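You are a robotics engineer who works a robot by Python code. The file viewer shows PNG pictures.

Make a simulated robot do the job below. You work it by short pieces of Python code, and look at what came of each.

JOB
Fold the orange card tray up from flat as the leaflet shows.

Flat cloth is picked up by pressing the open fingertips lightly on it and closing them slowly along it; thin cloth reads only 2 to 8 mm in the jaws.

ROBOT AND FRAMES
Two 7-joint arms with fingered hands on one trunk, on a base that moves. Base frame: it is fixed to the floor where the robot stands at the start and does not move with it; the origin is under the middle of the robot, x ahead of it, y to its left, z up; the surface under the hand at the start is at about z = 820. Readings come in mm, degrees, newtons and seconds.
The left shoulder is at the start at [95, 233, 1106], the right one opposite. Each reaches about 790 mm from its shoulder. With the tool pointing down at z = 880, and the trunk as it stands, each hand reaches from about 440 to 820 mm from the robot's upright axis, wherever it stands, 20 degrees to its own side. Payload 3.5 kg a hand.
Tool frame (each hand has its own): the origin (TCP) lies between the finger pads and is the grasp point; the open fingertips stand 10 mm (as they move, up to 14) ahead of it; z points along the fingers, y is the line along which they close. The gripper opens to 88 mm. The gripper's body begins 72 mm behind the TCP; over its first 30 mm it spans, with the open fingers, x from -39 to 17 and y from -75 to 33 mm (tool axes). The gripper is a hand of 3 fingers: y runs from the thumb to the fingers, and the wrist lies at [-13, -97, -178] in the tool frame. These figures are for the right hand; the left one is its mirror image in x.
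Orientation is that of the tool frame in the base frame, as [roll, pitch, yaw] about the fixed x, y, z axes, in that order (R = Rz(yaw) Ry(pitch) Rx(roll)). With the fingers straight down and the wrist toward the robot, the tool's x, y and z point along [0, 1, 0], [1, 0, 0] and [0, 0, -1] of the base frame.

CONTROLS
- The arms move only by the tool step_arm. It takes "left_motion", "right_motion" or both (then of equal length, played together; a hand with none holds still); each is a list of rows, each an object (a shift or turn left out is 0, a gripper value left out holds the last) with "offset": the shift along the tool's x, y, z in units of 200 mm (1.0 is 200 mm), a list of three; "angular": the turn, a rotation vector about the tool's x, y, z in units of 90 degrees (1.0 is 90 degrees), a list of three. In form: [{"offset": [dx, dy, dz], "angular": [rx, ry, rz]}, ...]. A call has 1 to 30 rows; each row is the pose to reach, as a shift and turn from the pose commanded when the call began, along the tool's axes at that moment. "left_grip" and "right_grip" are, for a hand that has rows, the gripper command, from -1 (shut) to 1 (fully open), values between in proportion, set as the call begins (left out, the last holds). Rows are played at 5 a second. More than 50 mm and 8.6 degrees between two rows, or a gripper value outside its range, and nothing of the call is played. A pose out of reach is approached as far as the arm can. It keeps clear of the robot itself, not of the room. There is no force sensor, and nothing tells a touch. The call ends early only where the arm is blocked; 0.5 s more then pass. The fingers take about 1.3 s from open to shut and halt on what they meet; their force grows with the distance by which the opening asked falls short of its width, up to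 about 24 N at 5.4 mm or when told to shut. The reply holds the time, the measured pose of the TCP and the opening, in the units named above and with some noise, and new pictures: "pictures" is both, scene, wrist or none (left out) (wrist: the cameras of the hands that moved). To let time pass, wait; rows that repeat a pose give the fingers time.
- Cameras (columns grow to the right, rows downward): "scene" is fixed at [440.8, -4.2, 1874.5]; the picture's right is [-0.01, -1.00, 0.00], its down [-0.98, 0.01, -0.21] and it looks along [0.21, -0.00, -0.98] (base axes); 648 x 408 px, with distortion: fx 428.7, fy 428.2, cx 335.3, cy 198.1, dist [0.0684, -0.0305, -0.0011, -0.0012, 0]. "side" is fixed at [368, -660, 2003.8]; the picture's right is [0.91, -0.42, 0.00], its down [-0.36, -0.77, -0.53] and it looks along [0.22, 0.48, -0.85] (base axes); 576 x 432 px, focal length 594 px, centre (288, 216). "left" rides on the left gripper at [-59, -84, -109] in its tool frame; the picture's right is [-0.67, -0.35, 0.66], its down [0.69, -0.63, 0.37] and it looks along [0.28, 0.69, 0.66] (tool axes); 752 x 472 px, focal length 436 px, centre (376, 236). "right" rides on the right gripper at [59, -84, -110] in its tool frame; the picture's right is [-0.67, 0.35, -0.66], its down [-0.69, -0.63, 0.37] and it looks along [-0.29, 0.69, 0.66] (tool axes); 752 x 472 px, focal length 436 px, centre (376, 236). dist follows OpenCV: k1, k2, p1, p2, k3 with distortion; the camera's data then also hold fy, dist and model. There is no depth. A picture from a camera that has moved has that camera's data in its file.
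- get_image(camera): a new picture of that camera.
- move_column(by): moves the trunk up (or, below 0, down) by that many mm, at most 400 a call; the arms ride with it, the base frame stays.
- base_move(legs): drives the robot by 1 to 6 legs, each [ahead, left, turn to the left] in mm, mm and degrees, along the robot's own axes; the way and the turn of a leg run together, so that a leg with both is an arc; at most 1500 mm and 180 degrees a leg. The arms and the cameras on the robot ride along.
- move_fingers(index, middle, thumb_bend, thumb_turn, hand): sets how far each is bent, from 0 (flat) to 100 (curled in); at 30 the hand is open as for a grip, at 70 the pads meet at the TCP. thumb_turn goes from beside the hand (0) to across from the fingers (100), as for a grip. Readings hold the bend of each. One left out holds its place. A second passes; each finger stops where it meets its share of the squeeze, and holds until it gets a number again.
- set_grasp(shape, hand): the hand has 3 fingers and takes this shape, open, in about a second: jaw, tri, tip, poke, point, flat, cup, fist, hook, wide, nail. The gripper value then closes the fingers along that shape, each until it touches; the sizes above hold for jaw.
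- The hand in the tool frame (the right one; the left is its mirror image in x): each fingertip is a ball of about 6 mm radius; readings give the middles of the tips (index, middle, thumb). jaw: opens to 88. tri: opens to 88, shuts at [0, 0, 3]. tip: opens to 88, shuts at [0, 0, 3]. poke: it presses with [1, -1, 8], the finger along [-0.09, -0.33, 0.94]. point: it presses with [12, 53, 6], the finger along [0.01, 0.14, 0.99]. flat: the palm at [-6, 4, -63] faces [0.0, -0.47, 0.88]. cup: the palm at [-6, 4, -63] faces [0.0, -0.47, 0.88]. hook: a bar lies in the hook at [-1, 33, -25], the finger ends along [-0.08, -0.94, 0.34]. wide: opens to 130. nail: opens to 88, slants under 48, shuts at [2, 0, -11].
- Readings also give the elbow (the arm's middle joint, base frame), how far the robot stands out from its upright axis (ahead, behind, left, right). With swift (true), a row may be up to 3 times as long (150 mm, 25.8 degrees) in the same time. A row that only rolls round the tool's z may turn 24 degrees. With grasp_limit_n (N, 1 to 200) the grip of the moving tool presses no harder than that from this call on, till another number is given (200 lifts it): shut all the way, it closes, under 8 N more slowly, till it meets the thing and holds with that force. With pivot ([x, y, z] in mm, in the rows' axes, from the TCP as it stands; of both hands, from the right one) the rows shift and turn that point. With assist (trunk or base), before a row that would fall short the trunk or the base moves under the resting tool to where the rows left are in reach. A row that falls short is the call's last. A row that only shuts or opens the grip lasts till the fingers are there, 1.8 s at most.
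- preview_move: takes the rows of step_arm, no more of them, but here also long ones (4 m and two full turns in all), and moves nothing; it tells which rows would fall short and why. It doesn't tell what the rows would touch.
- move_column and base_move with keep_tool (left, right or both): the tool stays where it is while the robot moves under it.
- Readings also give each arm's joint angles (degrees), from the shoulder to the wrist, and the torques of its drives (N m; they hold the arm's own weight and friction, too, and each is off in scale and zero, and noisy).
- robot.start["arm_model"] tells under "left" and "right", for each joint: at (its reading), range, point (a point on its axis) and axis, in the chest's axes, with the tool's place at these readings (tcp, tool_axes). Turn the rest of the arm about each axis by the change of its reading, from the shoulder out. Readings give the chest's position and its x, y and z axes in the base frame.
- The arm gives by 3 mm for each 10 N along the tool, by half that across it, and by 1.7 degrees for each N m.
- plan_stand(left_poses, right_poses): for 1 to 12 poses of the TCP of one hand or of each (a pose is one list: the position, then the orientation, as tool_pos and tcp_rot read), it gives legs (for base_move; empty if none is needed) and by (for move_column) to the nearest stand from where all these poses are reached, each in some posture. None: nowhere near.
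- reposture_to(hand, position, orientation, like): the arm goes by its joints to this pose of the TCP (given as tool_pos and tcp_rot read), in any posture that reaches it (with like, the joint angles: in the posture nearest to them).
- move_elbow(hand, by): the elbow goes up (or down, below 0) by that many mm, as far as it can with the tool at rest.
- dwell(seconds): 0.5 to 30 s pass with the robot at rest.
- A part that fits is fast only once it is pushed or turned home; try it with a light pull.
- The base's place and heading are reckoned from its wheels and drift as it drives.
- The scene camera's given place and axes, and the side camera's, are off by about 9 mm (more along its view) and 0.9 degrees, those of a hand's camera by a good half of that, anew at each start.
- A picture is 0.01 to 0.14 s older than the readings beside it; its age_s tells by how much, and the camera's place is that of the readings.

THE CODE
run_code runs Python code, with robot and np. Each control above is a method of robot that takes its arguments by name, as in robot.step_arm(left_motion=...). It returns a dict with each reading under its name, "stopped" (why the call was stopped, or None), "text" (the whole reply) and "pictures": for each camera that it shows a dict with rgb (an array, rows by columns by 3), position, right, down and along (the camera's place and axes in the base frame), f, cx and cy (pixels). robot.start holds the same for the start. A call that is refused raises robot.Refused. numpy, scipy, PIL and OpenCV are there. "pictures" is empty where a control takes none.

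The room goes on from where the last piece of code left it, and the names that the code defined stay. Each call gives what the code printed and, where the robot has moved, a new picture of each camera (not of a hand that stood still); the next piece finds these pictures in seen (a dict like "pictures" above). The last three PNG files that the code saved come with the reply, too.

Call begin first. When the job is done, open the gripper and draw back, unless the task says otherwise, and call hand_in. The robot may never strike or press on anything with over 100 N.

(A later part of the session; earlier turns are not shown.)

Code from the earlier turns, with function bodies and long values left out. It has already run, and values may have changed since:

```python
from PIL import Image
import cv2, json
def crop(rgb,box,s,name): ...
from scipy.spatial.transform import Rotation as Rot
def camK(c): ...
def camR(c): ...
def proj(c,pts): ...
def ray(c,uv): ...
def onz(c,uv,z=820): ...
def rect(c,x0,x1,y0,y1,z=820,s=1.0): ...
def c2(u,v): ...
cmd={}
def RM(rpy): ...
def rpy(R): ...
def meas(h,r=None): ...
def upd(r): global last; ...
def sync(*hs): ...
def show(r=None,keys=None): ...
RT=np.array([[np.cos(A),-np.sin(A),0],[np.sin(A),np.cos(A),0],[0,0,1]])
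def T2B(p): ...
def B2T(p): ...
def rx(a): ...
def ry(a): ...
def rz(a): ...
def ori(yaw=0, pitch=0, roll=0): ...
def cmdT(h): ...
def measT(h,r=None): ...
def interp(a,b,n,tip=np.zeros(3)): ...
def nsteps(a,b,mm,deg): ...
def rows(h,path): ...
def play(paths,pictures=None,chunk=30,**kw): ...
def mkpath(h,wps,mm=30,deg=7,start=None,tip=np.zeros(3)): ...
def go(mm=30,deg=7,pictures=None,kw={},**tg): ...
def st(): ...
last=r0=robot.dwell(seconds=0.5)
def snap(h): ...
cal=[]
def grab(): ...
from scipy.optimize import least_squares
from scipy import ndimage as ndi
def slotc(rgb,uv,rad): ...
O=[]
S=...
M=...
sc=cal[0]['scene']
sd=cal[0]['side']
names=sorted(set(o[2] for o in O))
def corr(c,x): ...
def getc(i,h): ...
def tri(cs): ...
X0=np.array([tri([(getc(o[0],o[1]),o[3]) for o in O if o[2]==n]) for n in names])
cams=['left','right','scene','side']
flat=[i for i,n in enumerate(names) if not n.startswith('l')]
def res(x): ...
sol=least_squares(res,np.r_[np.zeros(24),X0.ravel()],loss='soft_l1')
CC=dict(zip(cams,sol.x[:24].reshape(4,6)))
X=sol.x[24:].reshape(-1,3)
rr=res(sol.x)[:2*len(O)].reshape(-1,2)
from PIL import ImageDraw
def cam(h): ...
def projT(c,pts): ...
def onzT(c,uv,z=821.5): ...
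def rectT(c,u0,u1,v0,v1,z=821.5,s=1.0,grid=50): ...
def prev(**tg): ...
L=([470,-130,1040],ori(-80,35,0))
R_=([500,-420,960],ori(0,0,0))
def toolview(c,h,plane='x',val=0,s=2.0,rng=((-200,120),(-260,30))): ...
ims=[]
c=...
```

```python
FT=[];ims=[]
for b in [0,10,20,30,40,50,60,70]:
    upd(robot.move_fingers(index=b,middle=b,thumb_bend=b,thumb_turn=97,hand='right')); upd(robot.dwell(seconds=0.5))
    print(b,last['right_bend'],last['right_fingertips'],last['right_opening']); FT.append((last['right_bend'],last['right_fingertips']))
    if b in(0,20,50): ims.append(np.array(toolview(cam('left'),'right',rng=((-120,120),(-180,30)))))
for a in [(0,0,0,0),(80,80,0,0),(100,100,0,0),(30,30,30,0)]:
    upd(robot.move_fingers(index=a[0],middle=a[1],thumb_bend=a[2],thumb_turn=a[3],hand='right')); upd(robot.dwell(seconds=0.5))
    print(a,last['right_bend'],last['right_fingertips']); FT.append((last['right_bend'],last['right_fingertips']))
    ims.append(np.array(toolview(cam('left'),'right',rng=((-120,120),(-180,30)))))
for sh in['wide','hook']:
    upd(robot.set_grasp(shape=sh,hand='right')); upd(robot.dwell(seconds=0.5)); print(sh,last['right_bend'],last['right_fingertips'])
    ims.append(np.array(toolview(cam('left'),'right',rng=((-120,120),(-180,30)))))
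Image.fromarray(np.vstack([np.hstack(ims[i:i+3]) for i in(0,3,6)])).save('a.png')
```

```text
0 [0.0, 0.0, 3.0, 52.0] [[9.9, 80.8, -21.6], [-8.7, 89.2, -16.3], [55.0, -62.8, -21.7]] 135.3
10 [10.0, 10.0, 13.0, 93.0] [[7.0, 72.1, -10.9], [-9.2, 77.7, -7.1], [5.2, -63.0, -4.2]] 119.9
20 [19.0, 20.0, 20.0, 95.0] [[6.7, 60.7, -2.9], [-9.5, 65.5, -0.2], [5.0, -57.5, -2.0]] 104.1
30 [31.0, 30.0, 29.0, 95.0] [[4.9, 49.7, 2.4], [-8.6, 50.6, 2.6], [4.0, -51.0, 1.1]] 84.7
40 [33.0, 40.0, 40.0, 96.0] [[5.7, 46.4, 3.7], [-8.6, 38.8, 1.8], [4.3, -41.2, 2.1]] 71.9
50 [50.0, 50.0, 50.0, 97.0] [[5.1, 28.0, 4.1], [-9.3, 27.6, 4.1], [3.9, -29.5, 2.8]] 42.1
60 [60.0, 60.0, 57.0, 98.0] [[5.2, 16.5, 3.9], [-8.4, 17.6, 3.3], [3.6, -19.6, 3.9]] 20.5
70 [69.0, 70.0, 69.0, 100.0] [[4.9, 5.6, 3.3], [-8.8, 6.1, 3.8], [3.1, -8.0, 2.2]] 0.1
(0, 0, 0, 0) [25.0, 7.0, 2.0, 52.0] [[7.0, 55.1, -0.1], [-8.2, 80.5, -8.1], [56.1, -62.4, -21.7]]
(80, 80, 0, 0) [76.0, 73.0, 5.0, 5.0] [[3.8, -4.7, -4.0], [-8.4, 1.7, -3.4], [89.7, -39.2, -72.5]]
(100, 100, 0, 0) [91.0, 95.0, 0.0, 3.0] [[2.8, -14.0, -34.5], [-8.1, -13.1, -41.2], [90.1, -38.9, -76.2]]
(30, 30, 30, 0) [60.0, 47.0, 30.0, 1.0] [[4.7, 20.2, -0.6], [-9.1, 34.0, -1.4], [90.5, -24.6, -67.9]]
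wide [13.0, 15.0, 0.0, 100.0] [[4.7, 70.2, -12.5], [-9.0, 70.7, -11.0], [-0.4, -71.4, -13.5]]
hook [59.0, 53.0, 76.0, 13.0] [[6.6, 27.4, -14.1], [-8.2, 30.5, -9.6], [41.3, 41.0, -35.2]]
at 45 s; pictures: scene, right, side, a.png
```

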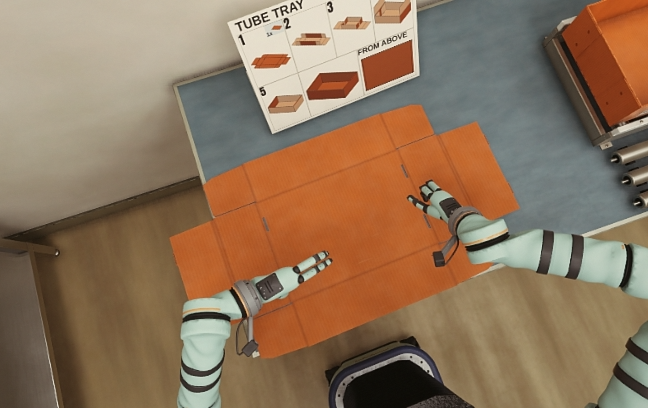

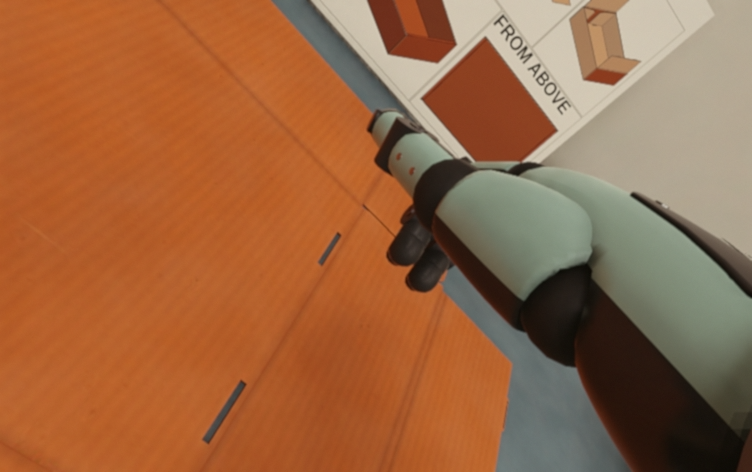

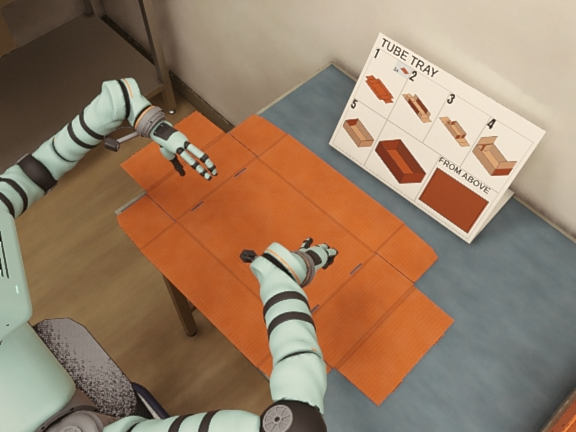

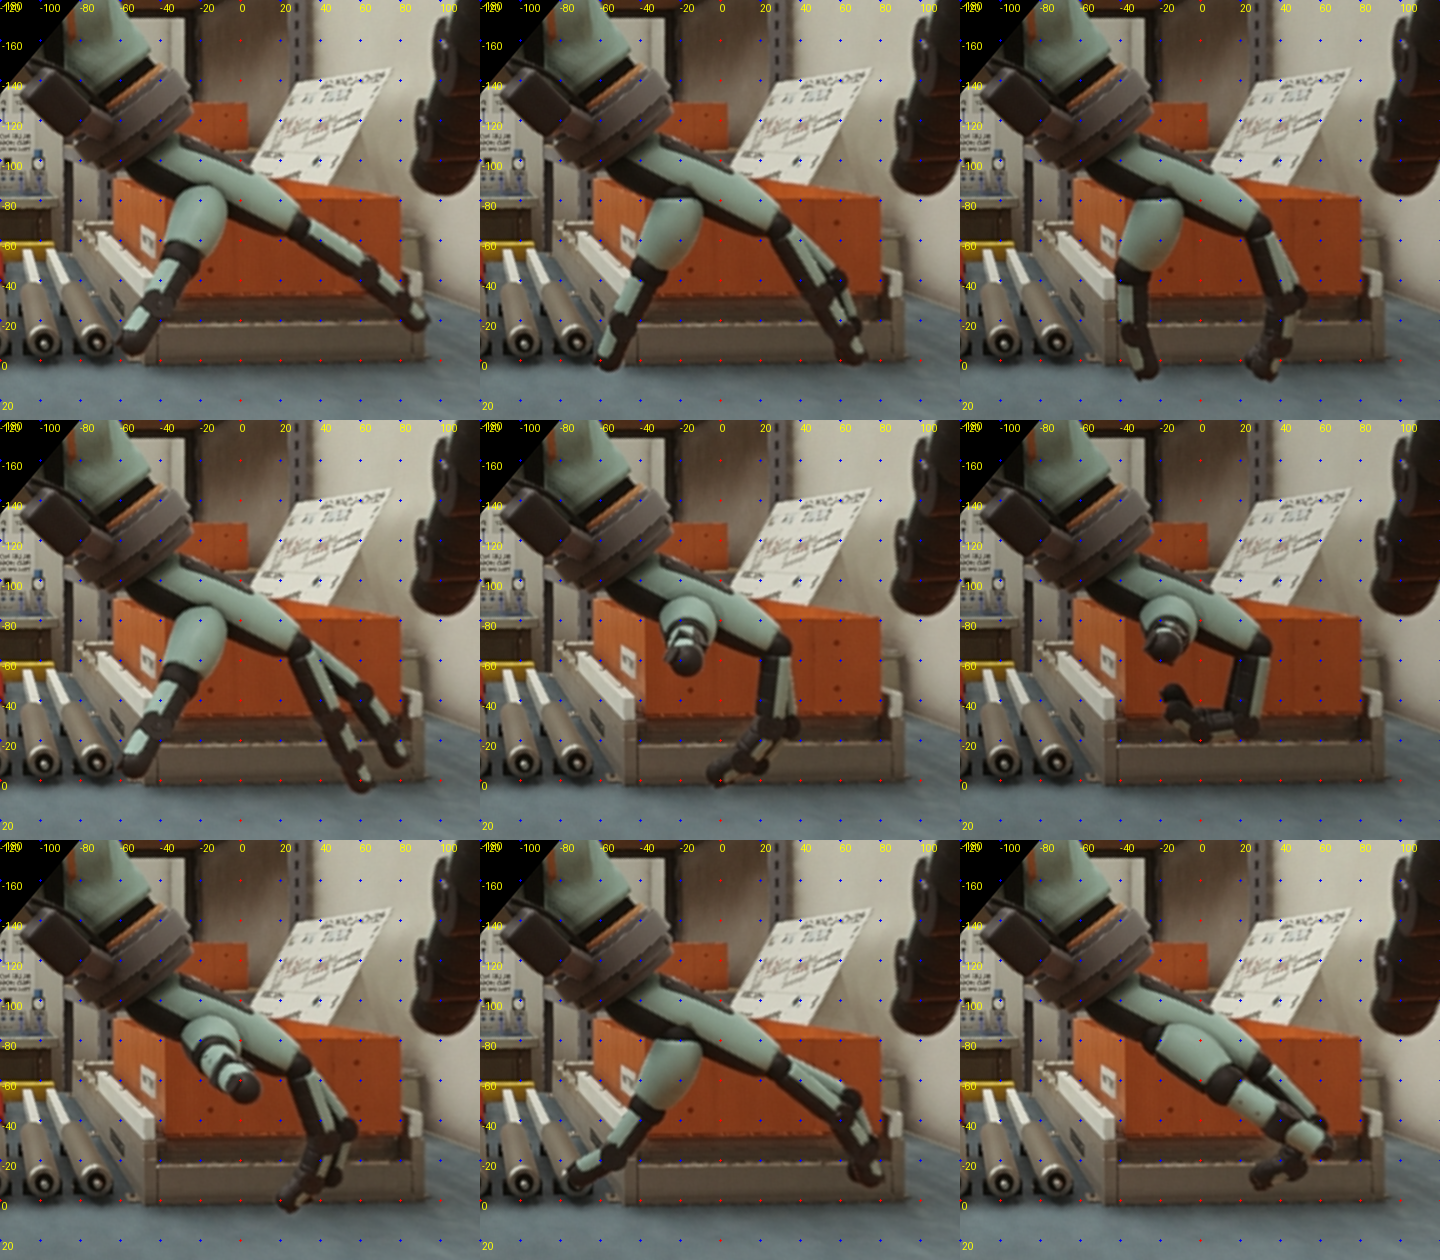

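```python
upd(robot.set_grasp(shape='jaw',hand='right'))
AM=robot.start['arm_model']
def fk(h,q,r=None,jac=False):
    r=r or last; m=AM[h]; Rc=np.array(r['chest axes']).T; pc=np.array(r['chest position'])
    R=np.eye(3);t=np.zeros(3);pts=[];axs=[]
    for i in range(7):
        a=np.array(m['axis'][i]);a=a/np.linalg.norm(a);p=np.array(m['point'][i])
        pts.append(R@p+t);axs.append(R@a)
        Ri=Rot.from_rotvec(a*np.radians(q[i]-m['at'][i])).as_matrix()
        t=R@(p-Ri@p)+t;R=R@Ri
    P_=B2T(Rc@(R@np.array(m['tcp'])+t)+pc); Rt=RT.T@Rc@R@np.array(m['tool_axes']).T
    pts=B2T(np.array(pts)@Rc.T+pc); axs=B2T(np.array(axs)@Rc.T)
    if jac: return P_,Rt,pts,np.vstack([np.cross(axs,P_-pts).T,axs.T])
    return P_,Rt,pts
for h in('left','right'): print(fk(h,last[h+'_joint angles'])[0],measT(h)[0])
def tipsT(h,r=None):
    r=r or last; p,R=measT(h,r); return np.array(r[h+'_fingertips'])@R.T+p
L=([575,-125,860],ori(-15,0,0)); R_=([575,-385,860],ori(15,0,0))
L2=([457,15,830],ori(-15,0,0)); R2=([457,-245,830],ori(15,0,0))
if prev(left=[([520,-110,980],L[1]),L,L2],right=[([540,-400,960],R_[1]),R_,R2]):
    go(left=[([520,-110,980],L[1]),L],right=[([540,-400,960],R_[1]),R_]); st()
    for z in [842,838,836,834,833,832,831]:
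        go(mm=6,left=([575,-125,z],L[1]),right=([575,-385,z],R_[1]))
        print(z,[ (round(measT(h)[0][2]-z,1),tipsT(h)[:,2].round(1),last[h+'_joint torques']) for h in('left','right')])
```

```text
[ 465.17692762 -128.10965023 1045.00699989] [ 469.07365101 -127.44379123 1041.3       ]
[ 495.39505295 -419.06248207  965.5139157 ] [ 498.5719499 -418.6134503  962.5      ]
['every row is in reach']
t 50.1 base [8.8, -219.6, 19.7] trunk [-175.0, 280.0] chest [ -33. -210. 1095.]
left T [ 576.1 -123.4  860.6] err [1.1 1.6 0.6] [-0.1  0.2  0.1] q [70.4, 36.4, -44.9, 84.8, 68.5, -87.6, 64.1] elb [291. 123. 988.] bend [30.0, 30.0, 30.0, 97.0]
right T [ 573.5 -385.   862. ] err [-1.5 -0.   2. ] [-0.3 -0.1  0.1] q [106.0, 57.0, -106.7, 88.9, 82.5, -41.5, 65.5] elb [ 281. -592. 1164.] bend [30.0, 30.0, 30.0, 97.0]
842 [(np.float64(-0.2), array([839.2, 838.5, 841. ]), [11.51, 3.25, 3.61, 0.09, -0.19, 0.43, -0.09]), (np.float64(4.1), array([844.6, 843.1, 844.8]), [16.05, 4.86, 4.81, -0.94, -0.19, 0.25, 0.22])]
838 [(np.float64(1.2), array([836.6, 835.9, 838.4]), [11.37, 3.17, 3.55, 0.1, -0.22, 0.41, -0.09]), (np.float64(3.7), array([840.2, 838.8, 840.4]), [16.06, 4.88, 4.89, -0.9, -0.17, 0.23, 0.22])]
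836 [(np.float64(0.4), array([833.8, 833.1, 835.6]), [11.93, 3.03, 3.43, 0.34, -0.09, 0.37, -0.04]), (np.float64(3.4), array([837.9, 836.5, 838.1]), [15.49, 4.19, 4.76, -1.27, -0.12, 0.31, 0.13])]
834 [(np.float64(1.1), array([832.5, 831.8, 834.3]), [11.62, 2.88, 3.69, 0.48, -0.13, 0.32, -0.05]), (np.float64(3.4), array([835.9, 834.5, 836.1]), [15.21, 4.21, 4.73, -1.44, -0.07, 0.29, 0.11])]
833 [(np.float64(-0.5), array([830. , 829.3, 831.6]), [11.79, 2.56, 3.4, -0.05, -0.14, 0.34, -0.1]), (np.float64(3.5), array([835. , 833.6, 835.2]), [15.31, 4.34, 4.75, -1.28, -0.08, 0.28, 0.14])]
832 [(np.float64(0.6), array([830.1, 829.4, 831.7]), [11.1, 2.98, 3.08, 0.09, -0.11, 0.35, -0.08]), (np.float64(4.1), array([834.7, 833.2, 834.7]), [15.4, 4.17, 4.6, -1.25, -0.09, 0.26, 0.15])]
831 [(np.float64(1.5), array([830. , 829.3, 831.6]), [11.15, 2.47, 2.98, -0.15, -0.12, 0.31, -0.07]), (np.float64(3.1), array([832.7, 831.2, 832.7]), [15.46, 4.92, 4.77, -1.06, -0.18, 0.28, 0.16])]
at 54 s; pictures: scene, right, left, side
```

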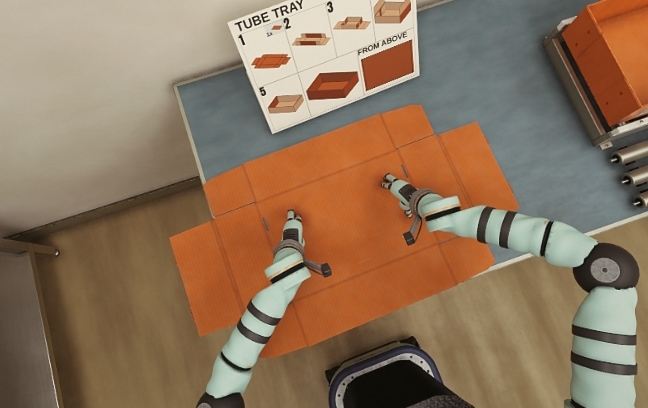

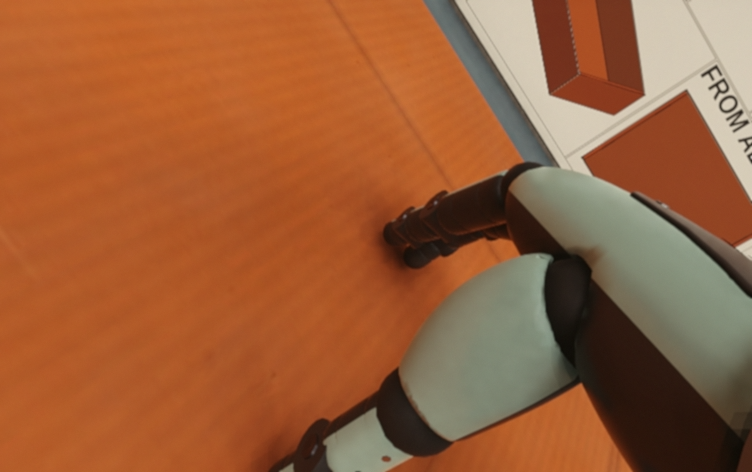

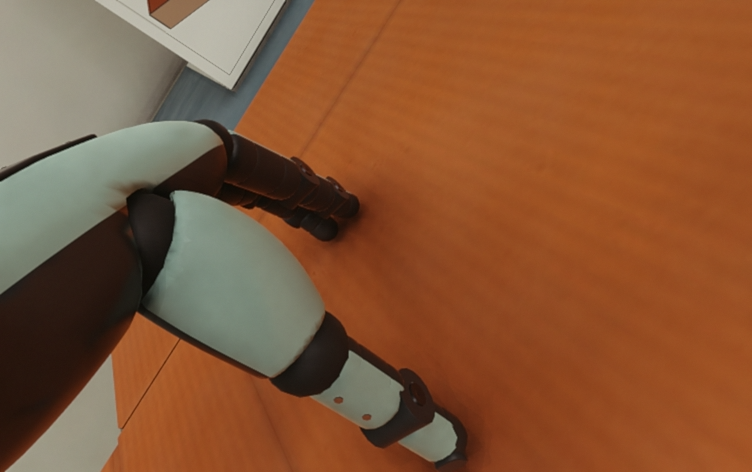

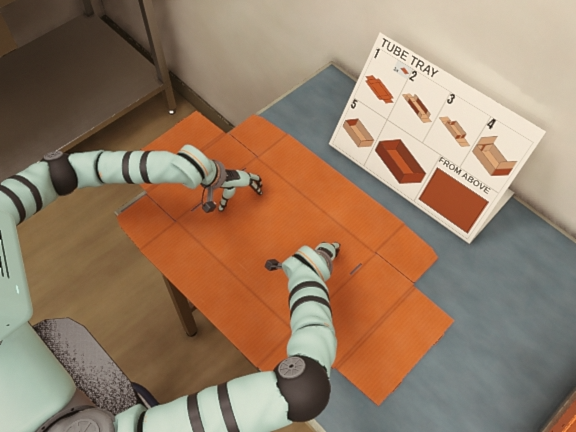

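```python
def force(h,t0,r=None):
    r=r or last
    J=fk(h,r[h+'_joint angles'],r,True)[3][:3]/1000
    w=1/np.array([.4,.4,.2,.25,.06,.05,.04])
    return np.linalg.lstsq(J.T*w[:,None],-(np.array(r[h+'_joint torques'])-t0)*w,rcond=None)[0]
def tq(h): return np.array(last[h+'_joint torques'])
t0={h:tq(h) for h in('left','right')}
for k in range(1,7):
    zl=831-k*0.8; zr=831-k*1.2
    go(mm=6,left=([575,-125,zl],L[1]),right=([575,-385,zr],R_[1]))
    print(k,[ (round(float(measT(h)[0][2]-cmdT(h)[0][2]),1),tipsT(h)[:,2].round(1),force(h,t0[h]).round(1),last[h+'_bend']) for h in('left','right')])
```

```text
1 [(2.6, array([830.4, 829.7, 831.8]), array([ 2. , -0.5,  0.8]), [30.0, 30.0, 30.0, 97.0]), (3.7, array([832. , 830.6, 832.2]), array([ 0.2,  0.2, -0. ]), [30.0, 30.0, 30.0, 97.0])]
2 [(3.6, array([831. , 830.2, 831.6]), array([ 2.7, -0.4,  1.9]), [30.0, 30.0, 30.0, 97.0]), (4.6, array([831.8, 830.3, 831.8]), array([-1.3, -0.5,  1.8]), [30.0, 30.0, 30.0, 97.0])]
3 [(4.4, array([831. , 830.2, 831.6]), array([ 2.6, -0.3,  2.2]), [30.0, 30.0, 30.0, 97.0]), (5.6, array([831.7, 830.3, 831.4]), array([ 0.6, -0.5,  3.1]), [30.0, 30.0, 30.0, 97.0])]
4 [(5.0, array([830.8, 830.1, 831.4]), array([ 4.1, -1. ,  3.6]), [30.0, 30.0, 30.0, 97.0]), (4.8, array([829.8, 828.4, 829.3]), array([-0. , -0.7,  4.7]), [30.0, 30.0, 30.0, 97.0])]
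5 [(4.5, array([829.8, 829.2, 829.8]), array([ 4.3, -0.7,  4.2]), [30.0, 30.0, 30.0, 97.0]), (5.9, array([830. , 828.5, 829. ]), array([-0.4, -1.3,  6.5]), [30.0, 30.0, 30.0, 97.0])]
6 [(5.3, array([829.8, 829.9, 829.8]), array([ 4.7, -1.9,  3.8]), [30.0, 30.0, 30.0, 97.0]), (6.8, array([829.9, 828.4, 828.5]), array([-0.5, -1.4,  8.5]), [30.0, 30.0, 29.0, 97.0])]
at 57 s; pictures: scene, side
```

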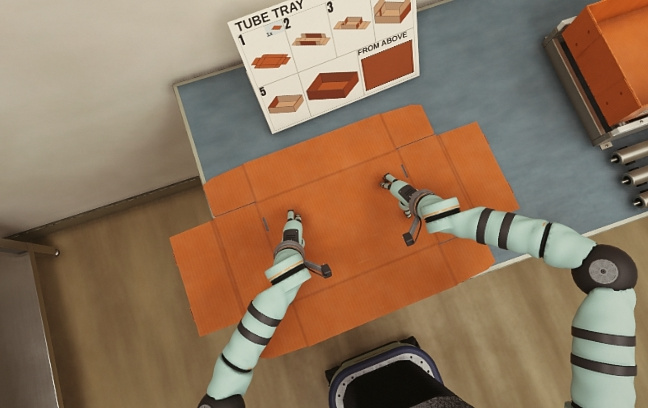

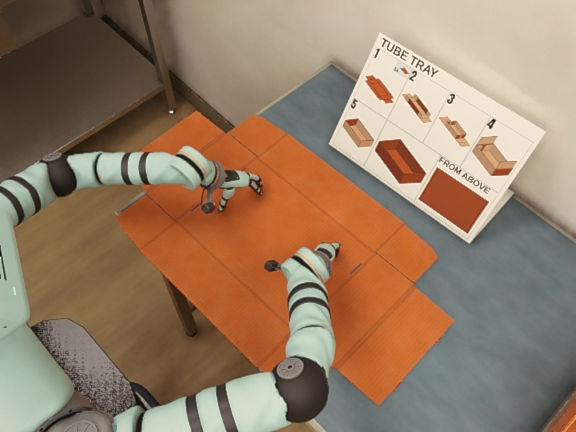

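```python
def shift(d,hs=('left','right'),mm=8,**kw):
    return go(mm=mm,**{h:(cmdT(h)[0]+np.array(d,float),cmdT(h)[1]) for h in hs},**kw)
shift([0,0,1],('right',))
shift([-30,35,0]); st()
print([force(h,t0[h]).round(1) for h in('left','right')])
rectT(cam('scene'),150,900,-720,350,s=1.2).save('a.png')
```

```text
t 59.8 base [8.8, -219.6, 19.7] trunk [-175.0, 280.0] chest [ -35. -210. 1096.]
left T [543.9 -90.5 831.5] err [-1.1 -0.5  5.3] [-0.3 -0.7 -0.2] q [62.2, 42.2, -44.3, 94.5, 65.0, -84.8, 65.1] elb [261. 161. 965.] bend [30.0, 30.0, 29.0, 97.0]
right T [ 544.3 -350.7  831.3] err [-0.7 -0.7  6.5] [-0.2 -1.1 -0.1] q [102.0, 54.1, -104.7, 94.8, 68.5, -45.8, 82.3] elb [ 288. -586. 1144.] bend [30.0, 30.0, 36.0, 97.0]
[array([10.6, -4.4,  1.4]), array([ 4.1, -1.1,  8.6])]
at 60 s; pictures: scene, right, left, side, a.png
```

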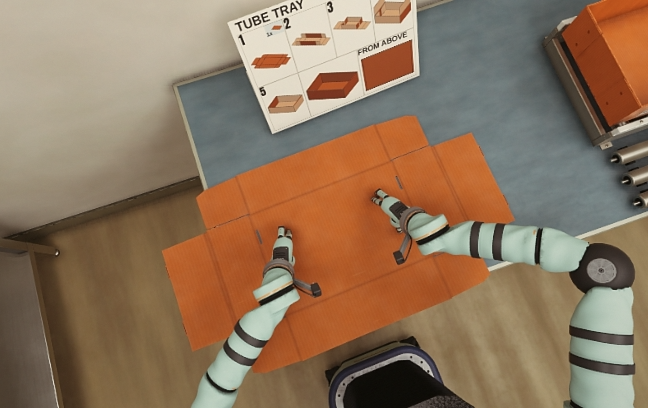

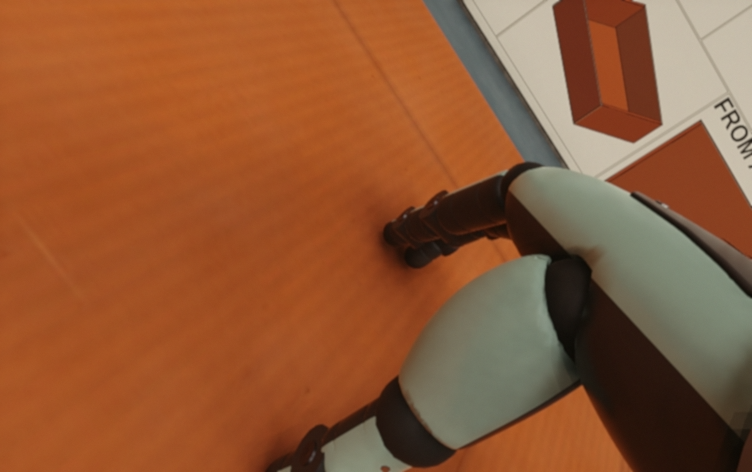

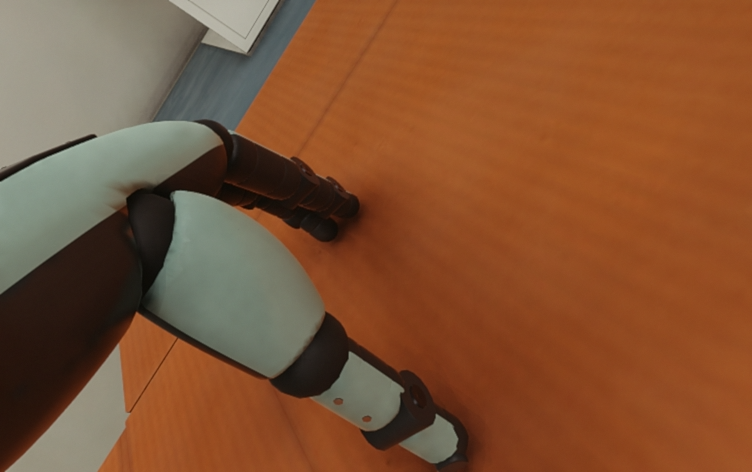

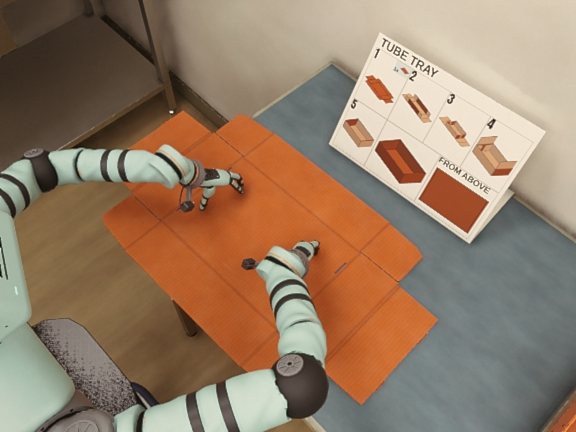

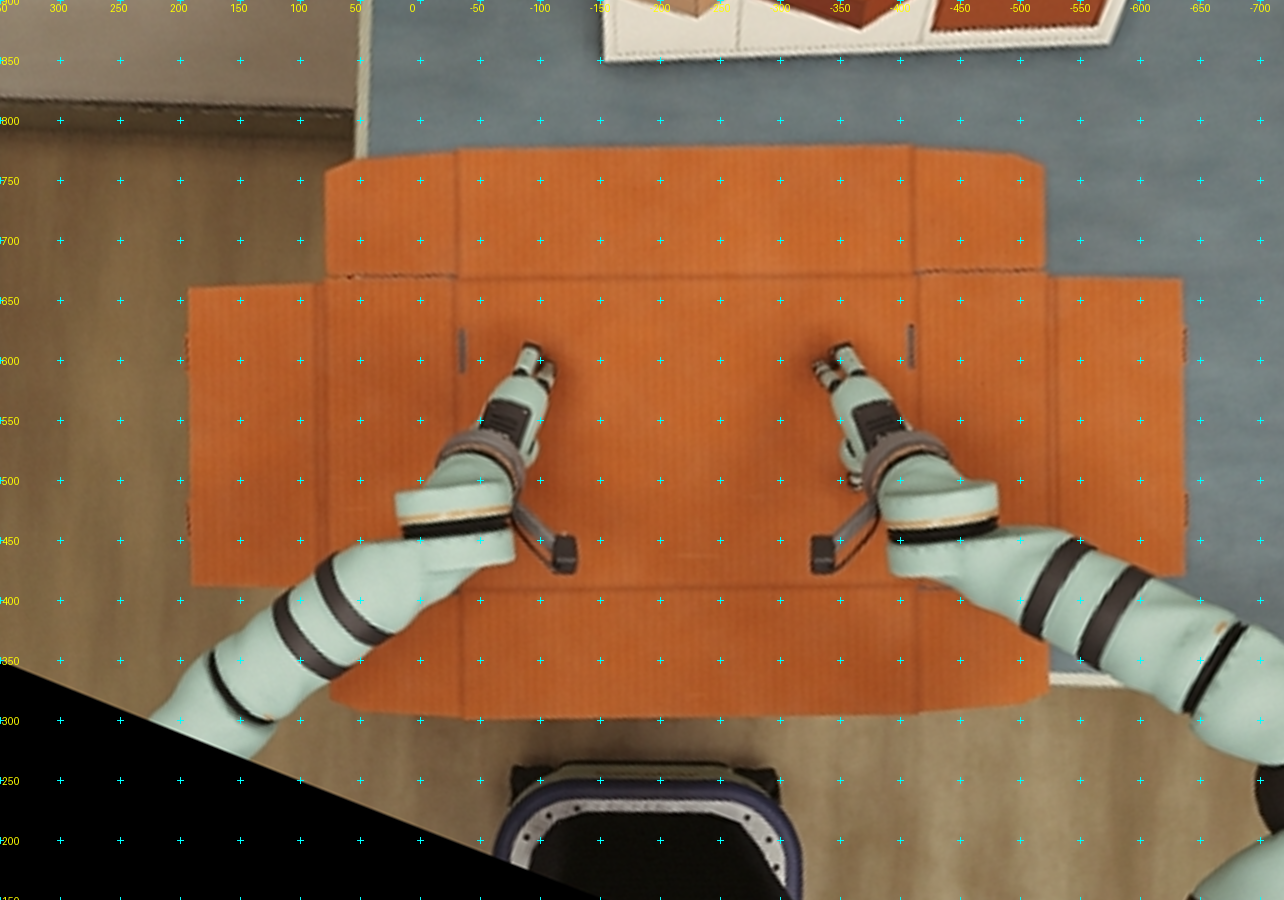

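```python
shift([-85,105,0.5],mm=10); st()
rectT(cam('scene'),150,900,-720,350,s=1.2).save('a.png')
```

```text
t 63.1 base [8.8, -219.6, 19.7] trunk [-175.0, 280.0] chest [ -35. -209. 1095.]
left T [460.4  14.3 831. ] err [ 0.4 -0.7  4.3] [-0.3 -0.8 -0.3] q [44.9, 64.2, -36.0, 117.2, 69.0, -79.2, 64.6] elb [173. 266. 990.] bend [30.0, 30.0, 29.0, 97.0]
right T [ 459.6 -244.1  832. ] err [-0.4  0.9  6.7] [-0.2 -0.8 -0.1] q [104.8, 43.4, -102.3, 108.5, 65.2, -66.1, 110.8] elb [ 310. -531. 1143.] bend [30.0, 31.0, 34.0, 97.0]
at 63 s; pictures: scene, right, left, side, a.png
```

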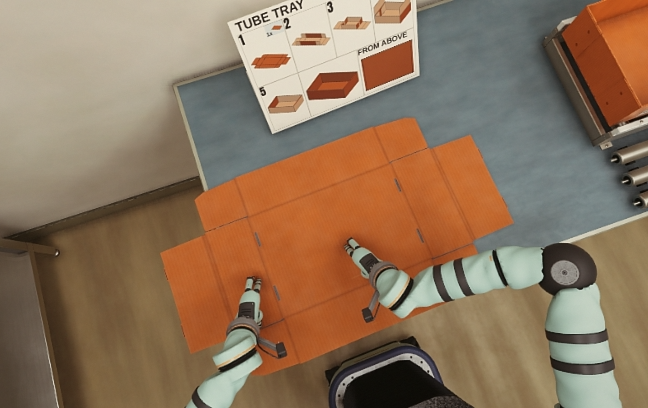

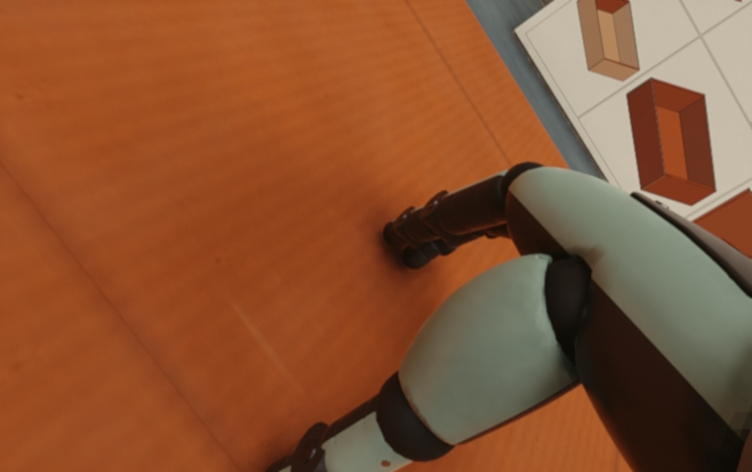

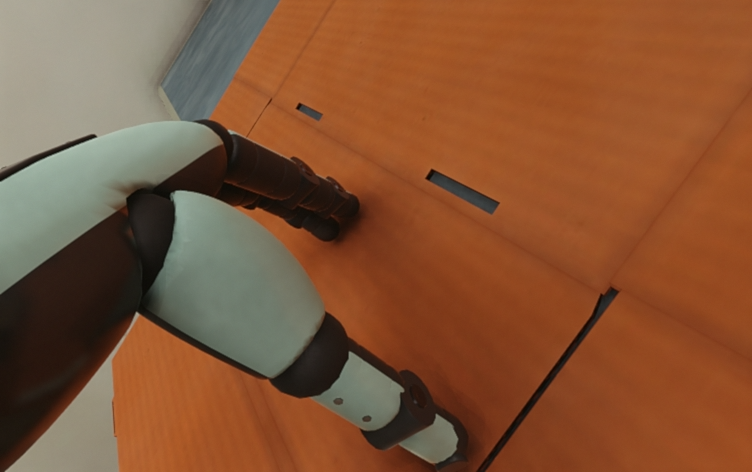

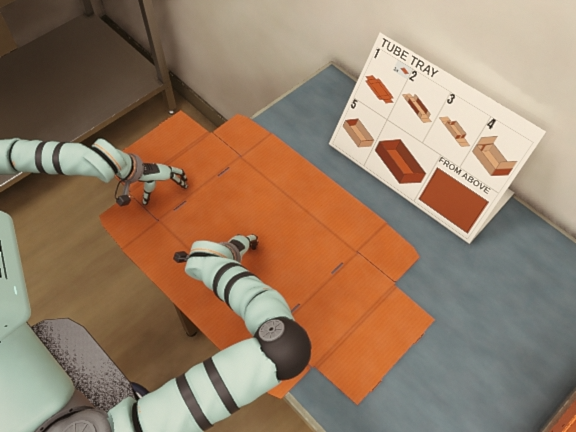

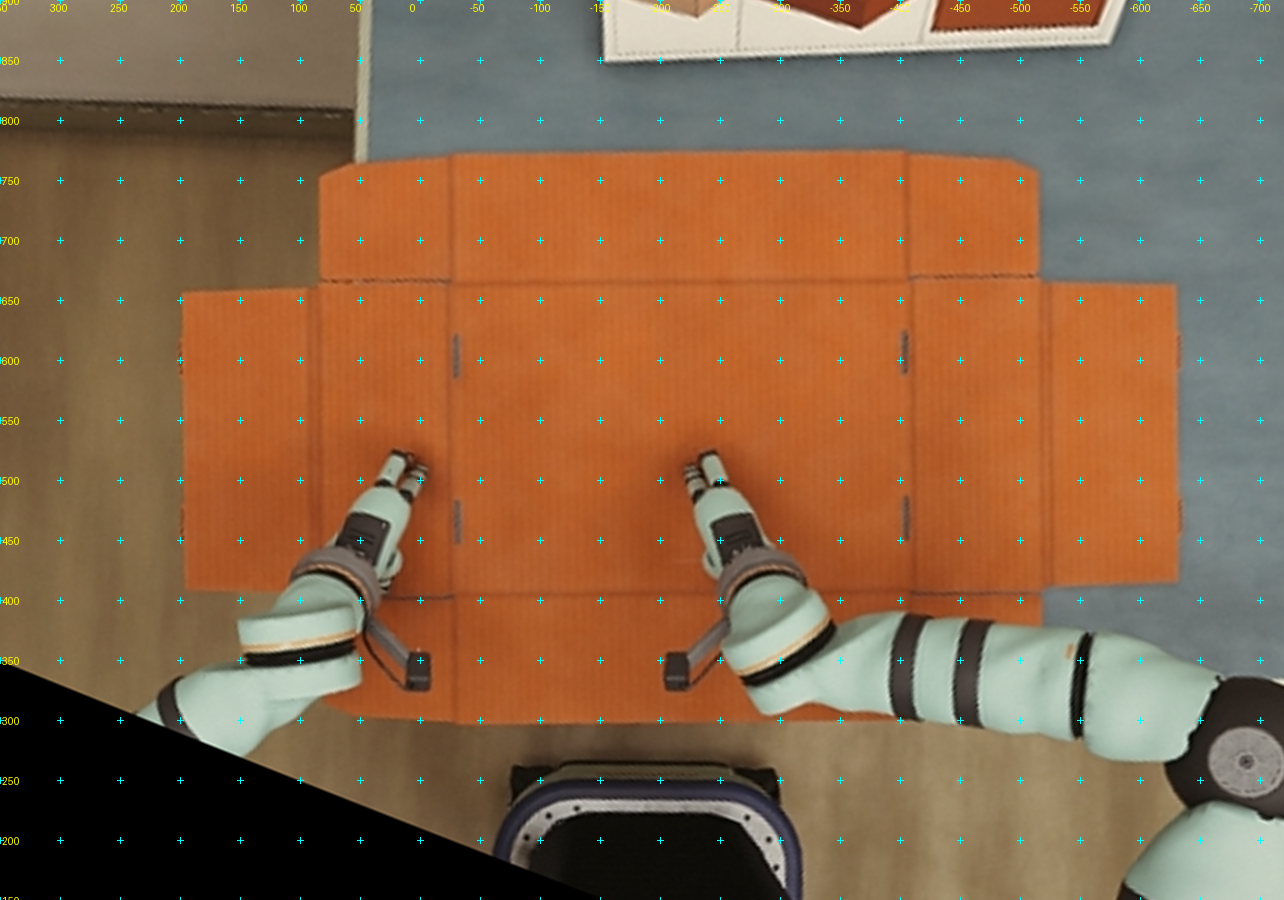

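```python
shift([0,0,60],mm=15)
def resync(*hs,n=3):
    hs=hs or('left','right'); ms={h:[] for h in hs}
    for i in range(n):
        upd(robot.dwell(seconds=0.5))
        for h in hs: ms[h].append(meas(h))
    for h in hs: cmd[h]=(np.mean([m[0] for m in ms[h]],0),Rot.from_matrix([m[1] for m in ms[h]]).mean().as_matrix())
for h in('left','right'): upd(robot.set_grasp(shape='flat',hand=h))
resync(); st()
print(last['left_fingertips'],last['right_fingertips'])
def tipof(h,i=None):
    f=np.array(last[h+'_fingertips']); return f[:2].mean(0) if i is None else f[i]
def tp(h,pt,R,i=None): return (np.array(pt,float)-R@tipof(h,i),R)
RL=ori(-15,5,0);RR=ori(15,5,0)
a=tp('left',[590,-130,850],RL,1);b=tp('right',[590,-360,850],RR,1)
if prev(left=[a,tp('left',[500,-20,830],RL,1)],right=[b,tp('right',[500,-250,830],RR,1)]):
    go(left=a,right=b); st(); print(tipsT('left'),tipsT('right'))
```

```text
t 68.2 base [8.8, -219.6, 19.7] trunk [-175.0, 280.0] chest [ -33. -208. 1097.]
left T [458.8  16.2 887.1] err [-0.  0. -0.] [ 0. -0.  0.] q [51.4, 68.2, -34.6, 119.2, 79.9, -85.5, 67.6] elb [ 184.  271. 1021.] bend [0.0, 0.0, 70.0, 0.0]
right T [ 458.6 -244.3  888.2] err [ 0.  0. -0.] [ 0. -0. -0.] q [112.0, 46.9, -100.9, 111.3, 75.1, -66.8, 106.8] elb [ 300. -535. 1188.] bend [0.0, 0.0, 70.0, 0.0]
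[[-10.4, 80.4, -18.6], [9.1, 90.3, -16.6], [-34.0, 48.2, -39.7]] [[9.9, 81.0, -21.4], [-9.1, 89.0, -16.2], [34.4, 47.6, -39.9]]
['every row is in reach']
t 70.6 base [8.8, -219.7, 19.7] trunk [-175.0, 280.0] chest [ -34. -210. 1096.]
left T [ 504.5 -114.   825.4] err [ 2.4  1.9 -0.2] [0.4 0.1 0. ] q [58.4, 42.3, -47.0, 106.0, 57.2, -88.0, 76.1] elb [250. 169. 952.] bend [0.0, 0.0, 70.0, 0.0]
right T [ 502.1 -373.6  823.8] err [-1.3  0.2 -2.3] [ 0.3 -0.   0.2] q [96.9, 63.0, -103.0, 108.8, 51.7, -48.3, 95.1] elb [ 262. -626. 1135.] bend [0.0, 0.0, 70.0, 0.0]
[[ 577.67138992 -144.556878    850.58924505]
 [ 592.41112381 -128.31056724  849.56083294]
 [ 538.83111558 -158.71407235  868.75561335]] [[ 575.52715048 -343.52036279  852.367162  ]
 [ 588.63819017 -359.62244112  847.79948077]
 [ 535.4338633  -329.10951873  867.95292142]]
at 71 s; pictures: scene, right, left, side
```

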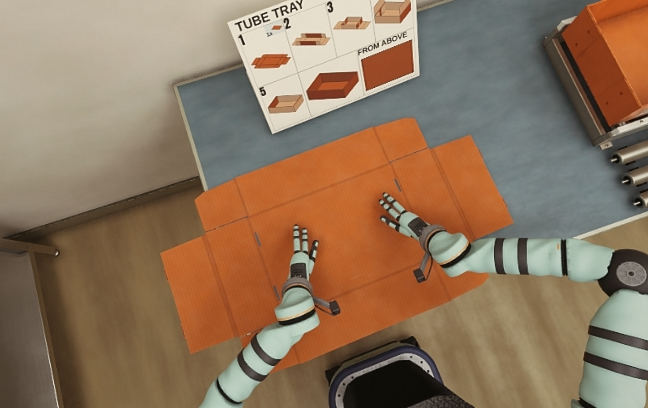

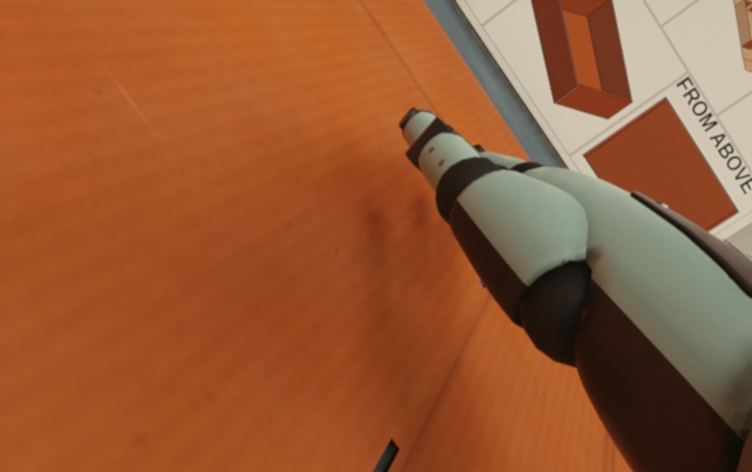

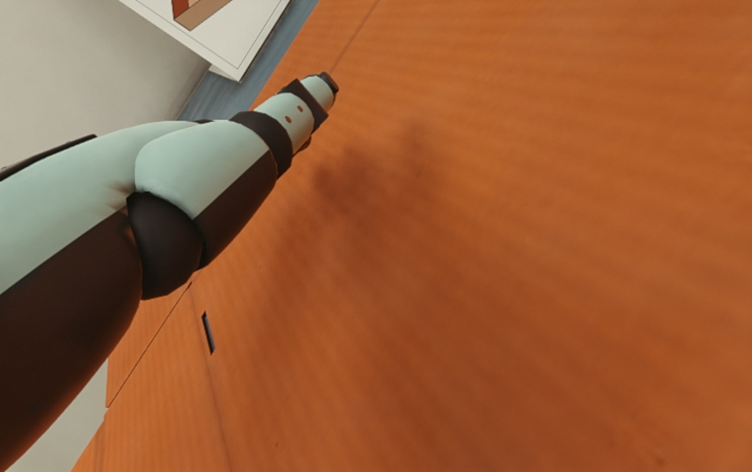

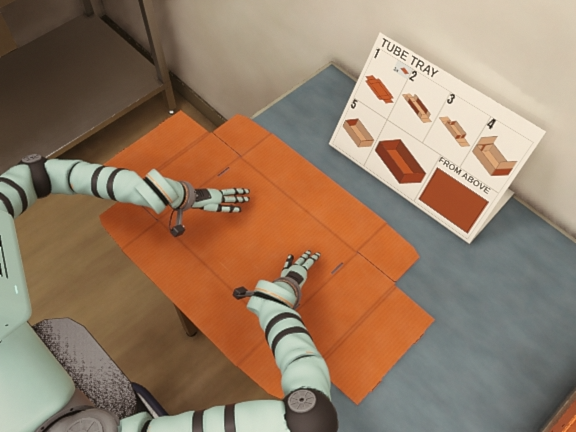

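```python
def touch(hs,d=(0,0,-1),F=5,step=1.5,maxn=12,verbose=True):
    d=np.array(d,float); act=list(hs)
    shift(d*step,hs); shift(d*step*0.5,hs)
    base={h:tq(h) for h in hs}; e0={h:measT(h)[0]-cmdT(h)[0] for h in hs}
    for k in range(maxn):
        shift(d*step,act)
        for h in list(act):
            f=-force(h,base[h])@d; e=-(measT(h)[0]-cmdT(h)[0]-e0[h])@d
            if verbose: print(h,k,'F',round(f,1),'e',round(e,1),tipsT(h)[:,2].round(1),last[h+'_bend'])
            if f>F or e>4.5: act.remove(h)
        if not act: break
    return base
go(mm=8,left=(cmdT('left')[0]+[0,0,-13],RL),right=(cmdT('right')[0]+[0,0,-12],RR))
t0=touch(['left','right'],F=5)
shift([-25,30,0]); st(); print([force(h,t0[h]).round(1) for h in('left','right')])
rectT(cam('scene'),150,900,-720,350,s=1.2).save('a.png')
```

```text
left 0 F 0.4 e -0.7 [833.7 832.6 852. ] [0.0, 0.0, 70.0, 0.0]
right 0 F 0.6 e -0.9 [838.5 833.9 854.1] [0.0, 0.0, 70.0, 0.0]
left 1 F -0.0 e -0.3 [832.6 831.5 850.9] [0.0, 0.0, 70.0, 0.0]
right 1 F -1.2 e -0.9 [837.  832.4 852.6] [0.0, 0.0, 70.0, 0.0]
left 2 F -0.6 e -1.2 [830.2 829.1 848.5] [0.0, 0.0, 70.0, 0.0]
right 2 F -0.8 e -1.9 [834.5 829.9 850.1] [0.0, 0.0, 70.0, 0.0]
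left 3 F -0.2 e 0.2 [830.1 829.  848.4] [0.0, 0.0, 70.0, 0.0]
right 3 F -0.3 e -0.9 [834.1 829.6 849.6] [0.0, 0.0, 70.0, 0.0]
left 4 F 0.8 e 0.8 [829.3 828.3 847.4] [0.0, 0.0, 70.0, 0.0]
right 4 F 1.0 e -0.8 [832.7 828.2 848.2] [0.0, 0.0, 70.0, 0.0]
left 5 F 0.6 e 0.4 [827.9 826.7 845.6] [0.0, 0.0, 70.0, 0.0]
right 5 F 1.5 e 0.3 [832.3 828.7 847.8] [0.0, 0.0, 70.0, 0.0]
left 6 F 1.5 e 2.0 [830.  827.3 846. ] [0.0, 0.0, 70.0, 0.0]
right 6 F 2.2 e 0.0 [830.8 827.  846.1] [0.0, 0.0, 70.0, 0.0]
left 7 F 2.1 e 0.7 [827.2 826.  843.3] [0.0, 1.0, 70.0, 0.0]
right 7 F 2.4 e 0.5 [829.9 827.4 845.2] [0.0, 0.0, 70.0, 0.0]
left 8 F 3.3 e 1.8 [828.5 826.  843.1] [0.0, 0.0, 70.0, 0.0]
right 8 F 4.4 e 1.1 [829.3 826.8 844.5] [0.0, 0.0, 70.0, 0.0]
left 9 F 3.6 e 2.5 [827.2 825.8 842.5] [1.0, 0.0, 70.0, 0.0]
right 9 F 5.4 e 2.3 [829.4 827.  844.4] [0.0, 0.0, 70.0, 0.0]
left 10 F 4.0 e 3.8 [827.9 825.8 842.5] [0.0, 0.0, 70.0, 0.0]
left 11 F 5.0 e 5.0 [828.3 826.2 842.7] [0.0, 0.0, 70.0, 0.0]
t 83.4 base [8.8, -219.7, 19.7] trunk [-175.0, 280.0] chest [ -36. -209. 1096.]
left T [478.5 -87.2 796.8] err [ 1.3 -1.3  4.5] [-0.4 -1.8 -0.3] q [50.3, 47.0, -46.6, 111.8, 50.1, -81.8, 75.0] elb [218. 201. 940.] bend [0.0, 0.0, 70.0, 0.0]
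right T [ 479.3 -343.7  798.8] err [0.9 0.1 1.9] [ 0.6 -1.3 -0.2] q [92.6, 58.6, -101.0, 111.9, 45.2, -56.3, 105.7] elb [ 271. -617. 1111.] bend [0.0, 0.0, 70.0, 0.0]
[array([14.7, -7.3,  4.9]), array([ 5.5, -1.1,  6.3])]
at 83 s; pictures: scene, right, left, side, a.png
```

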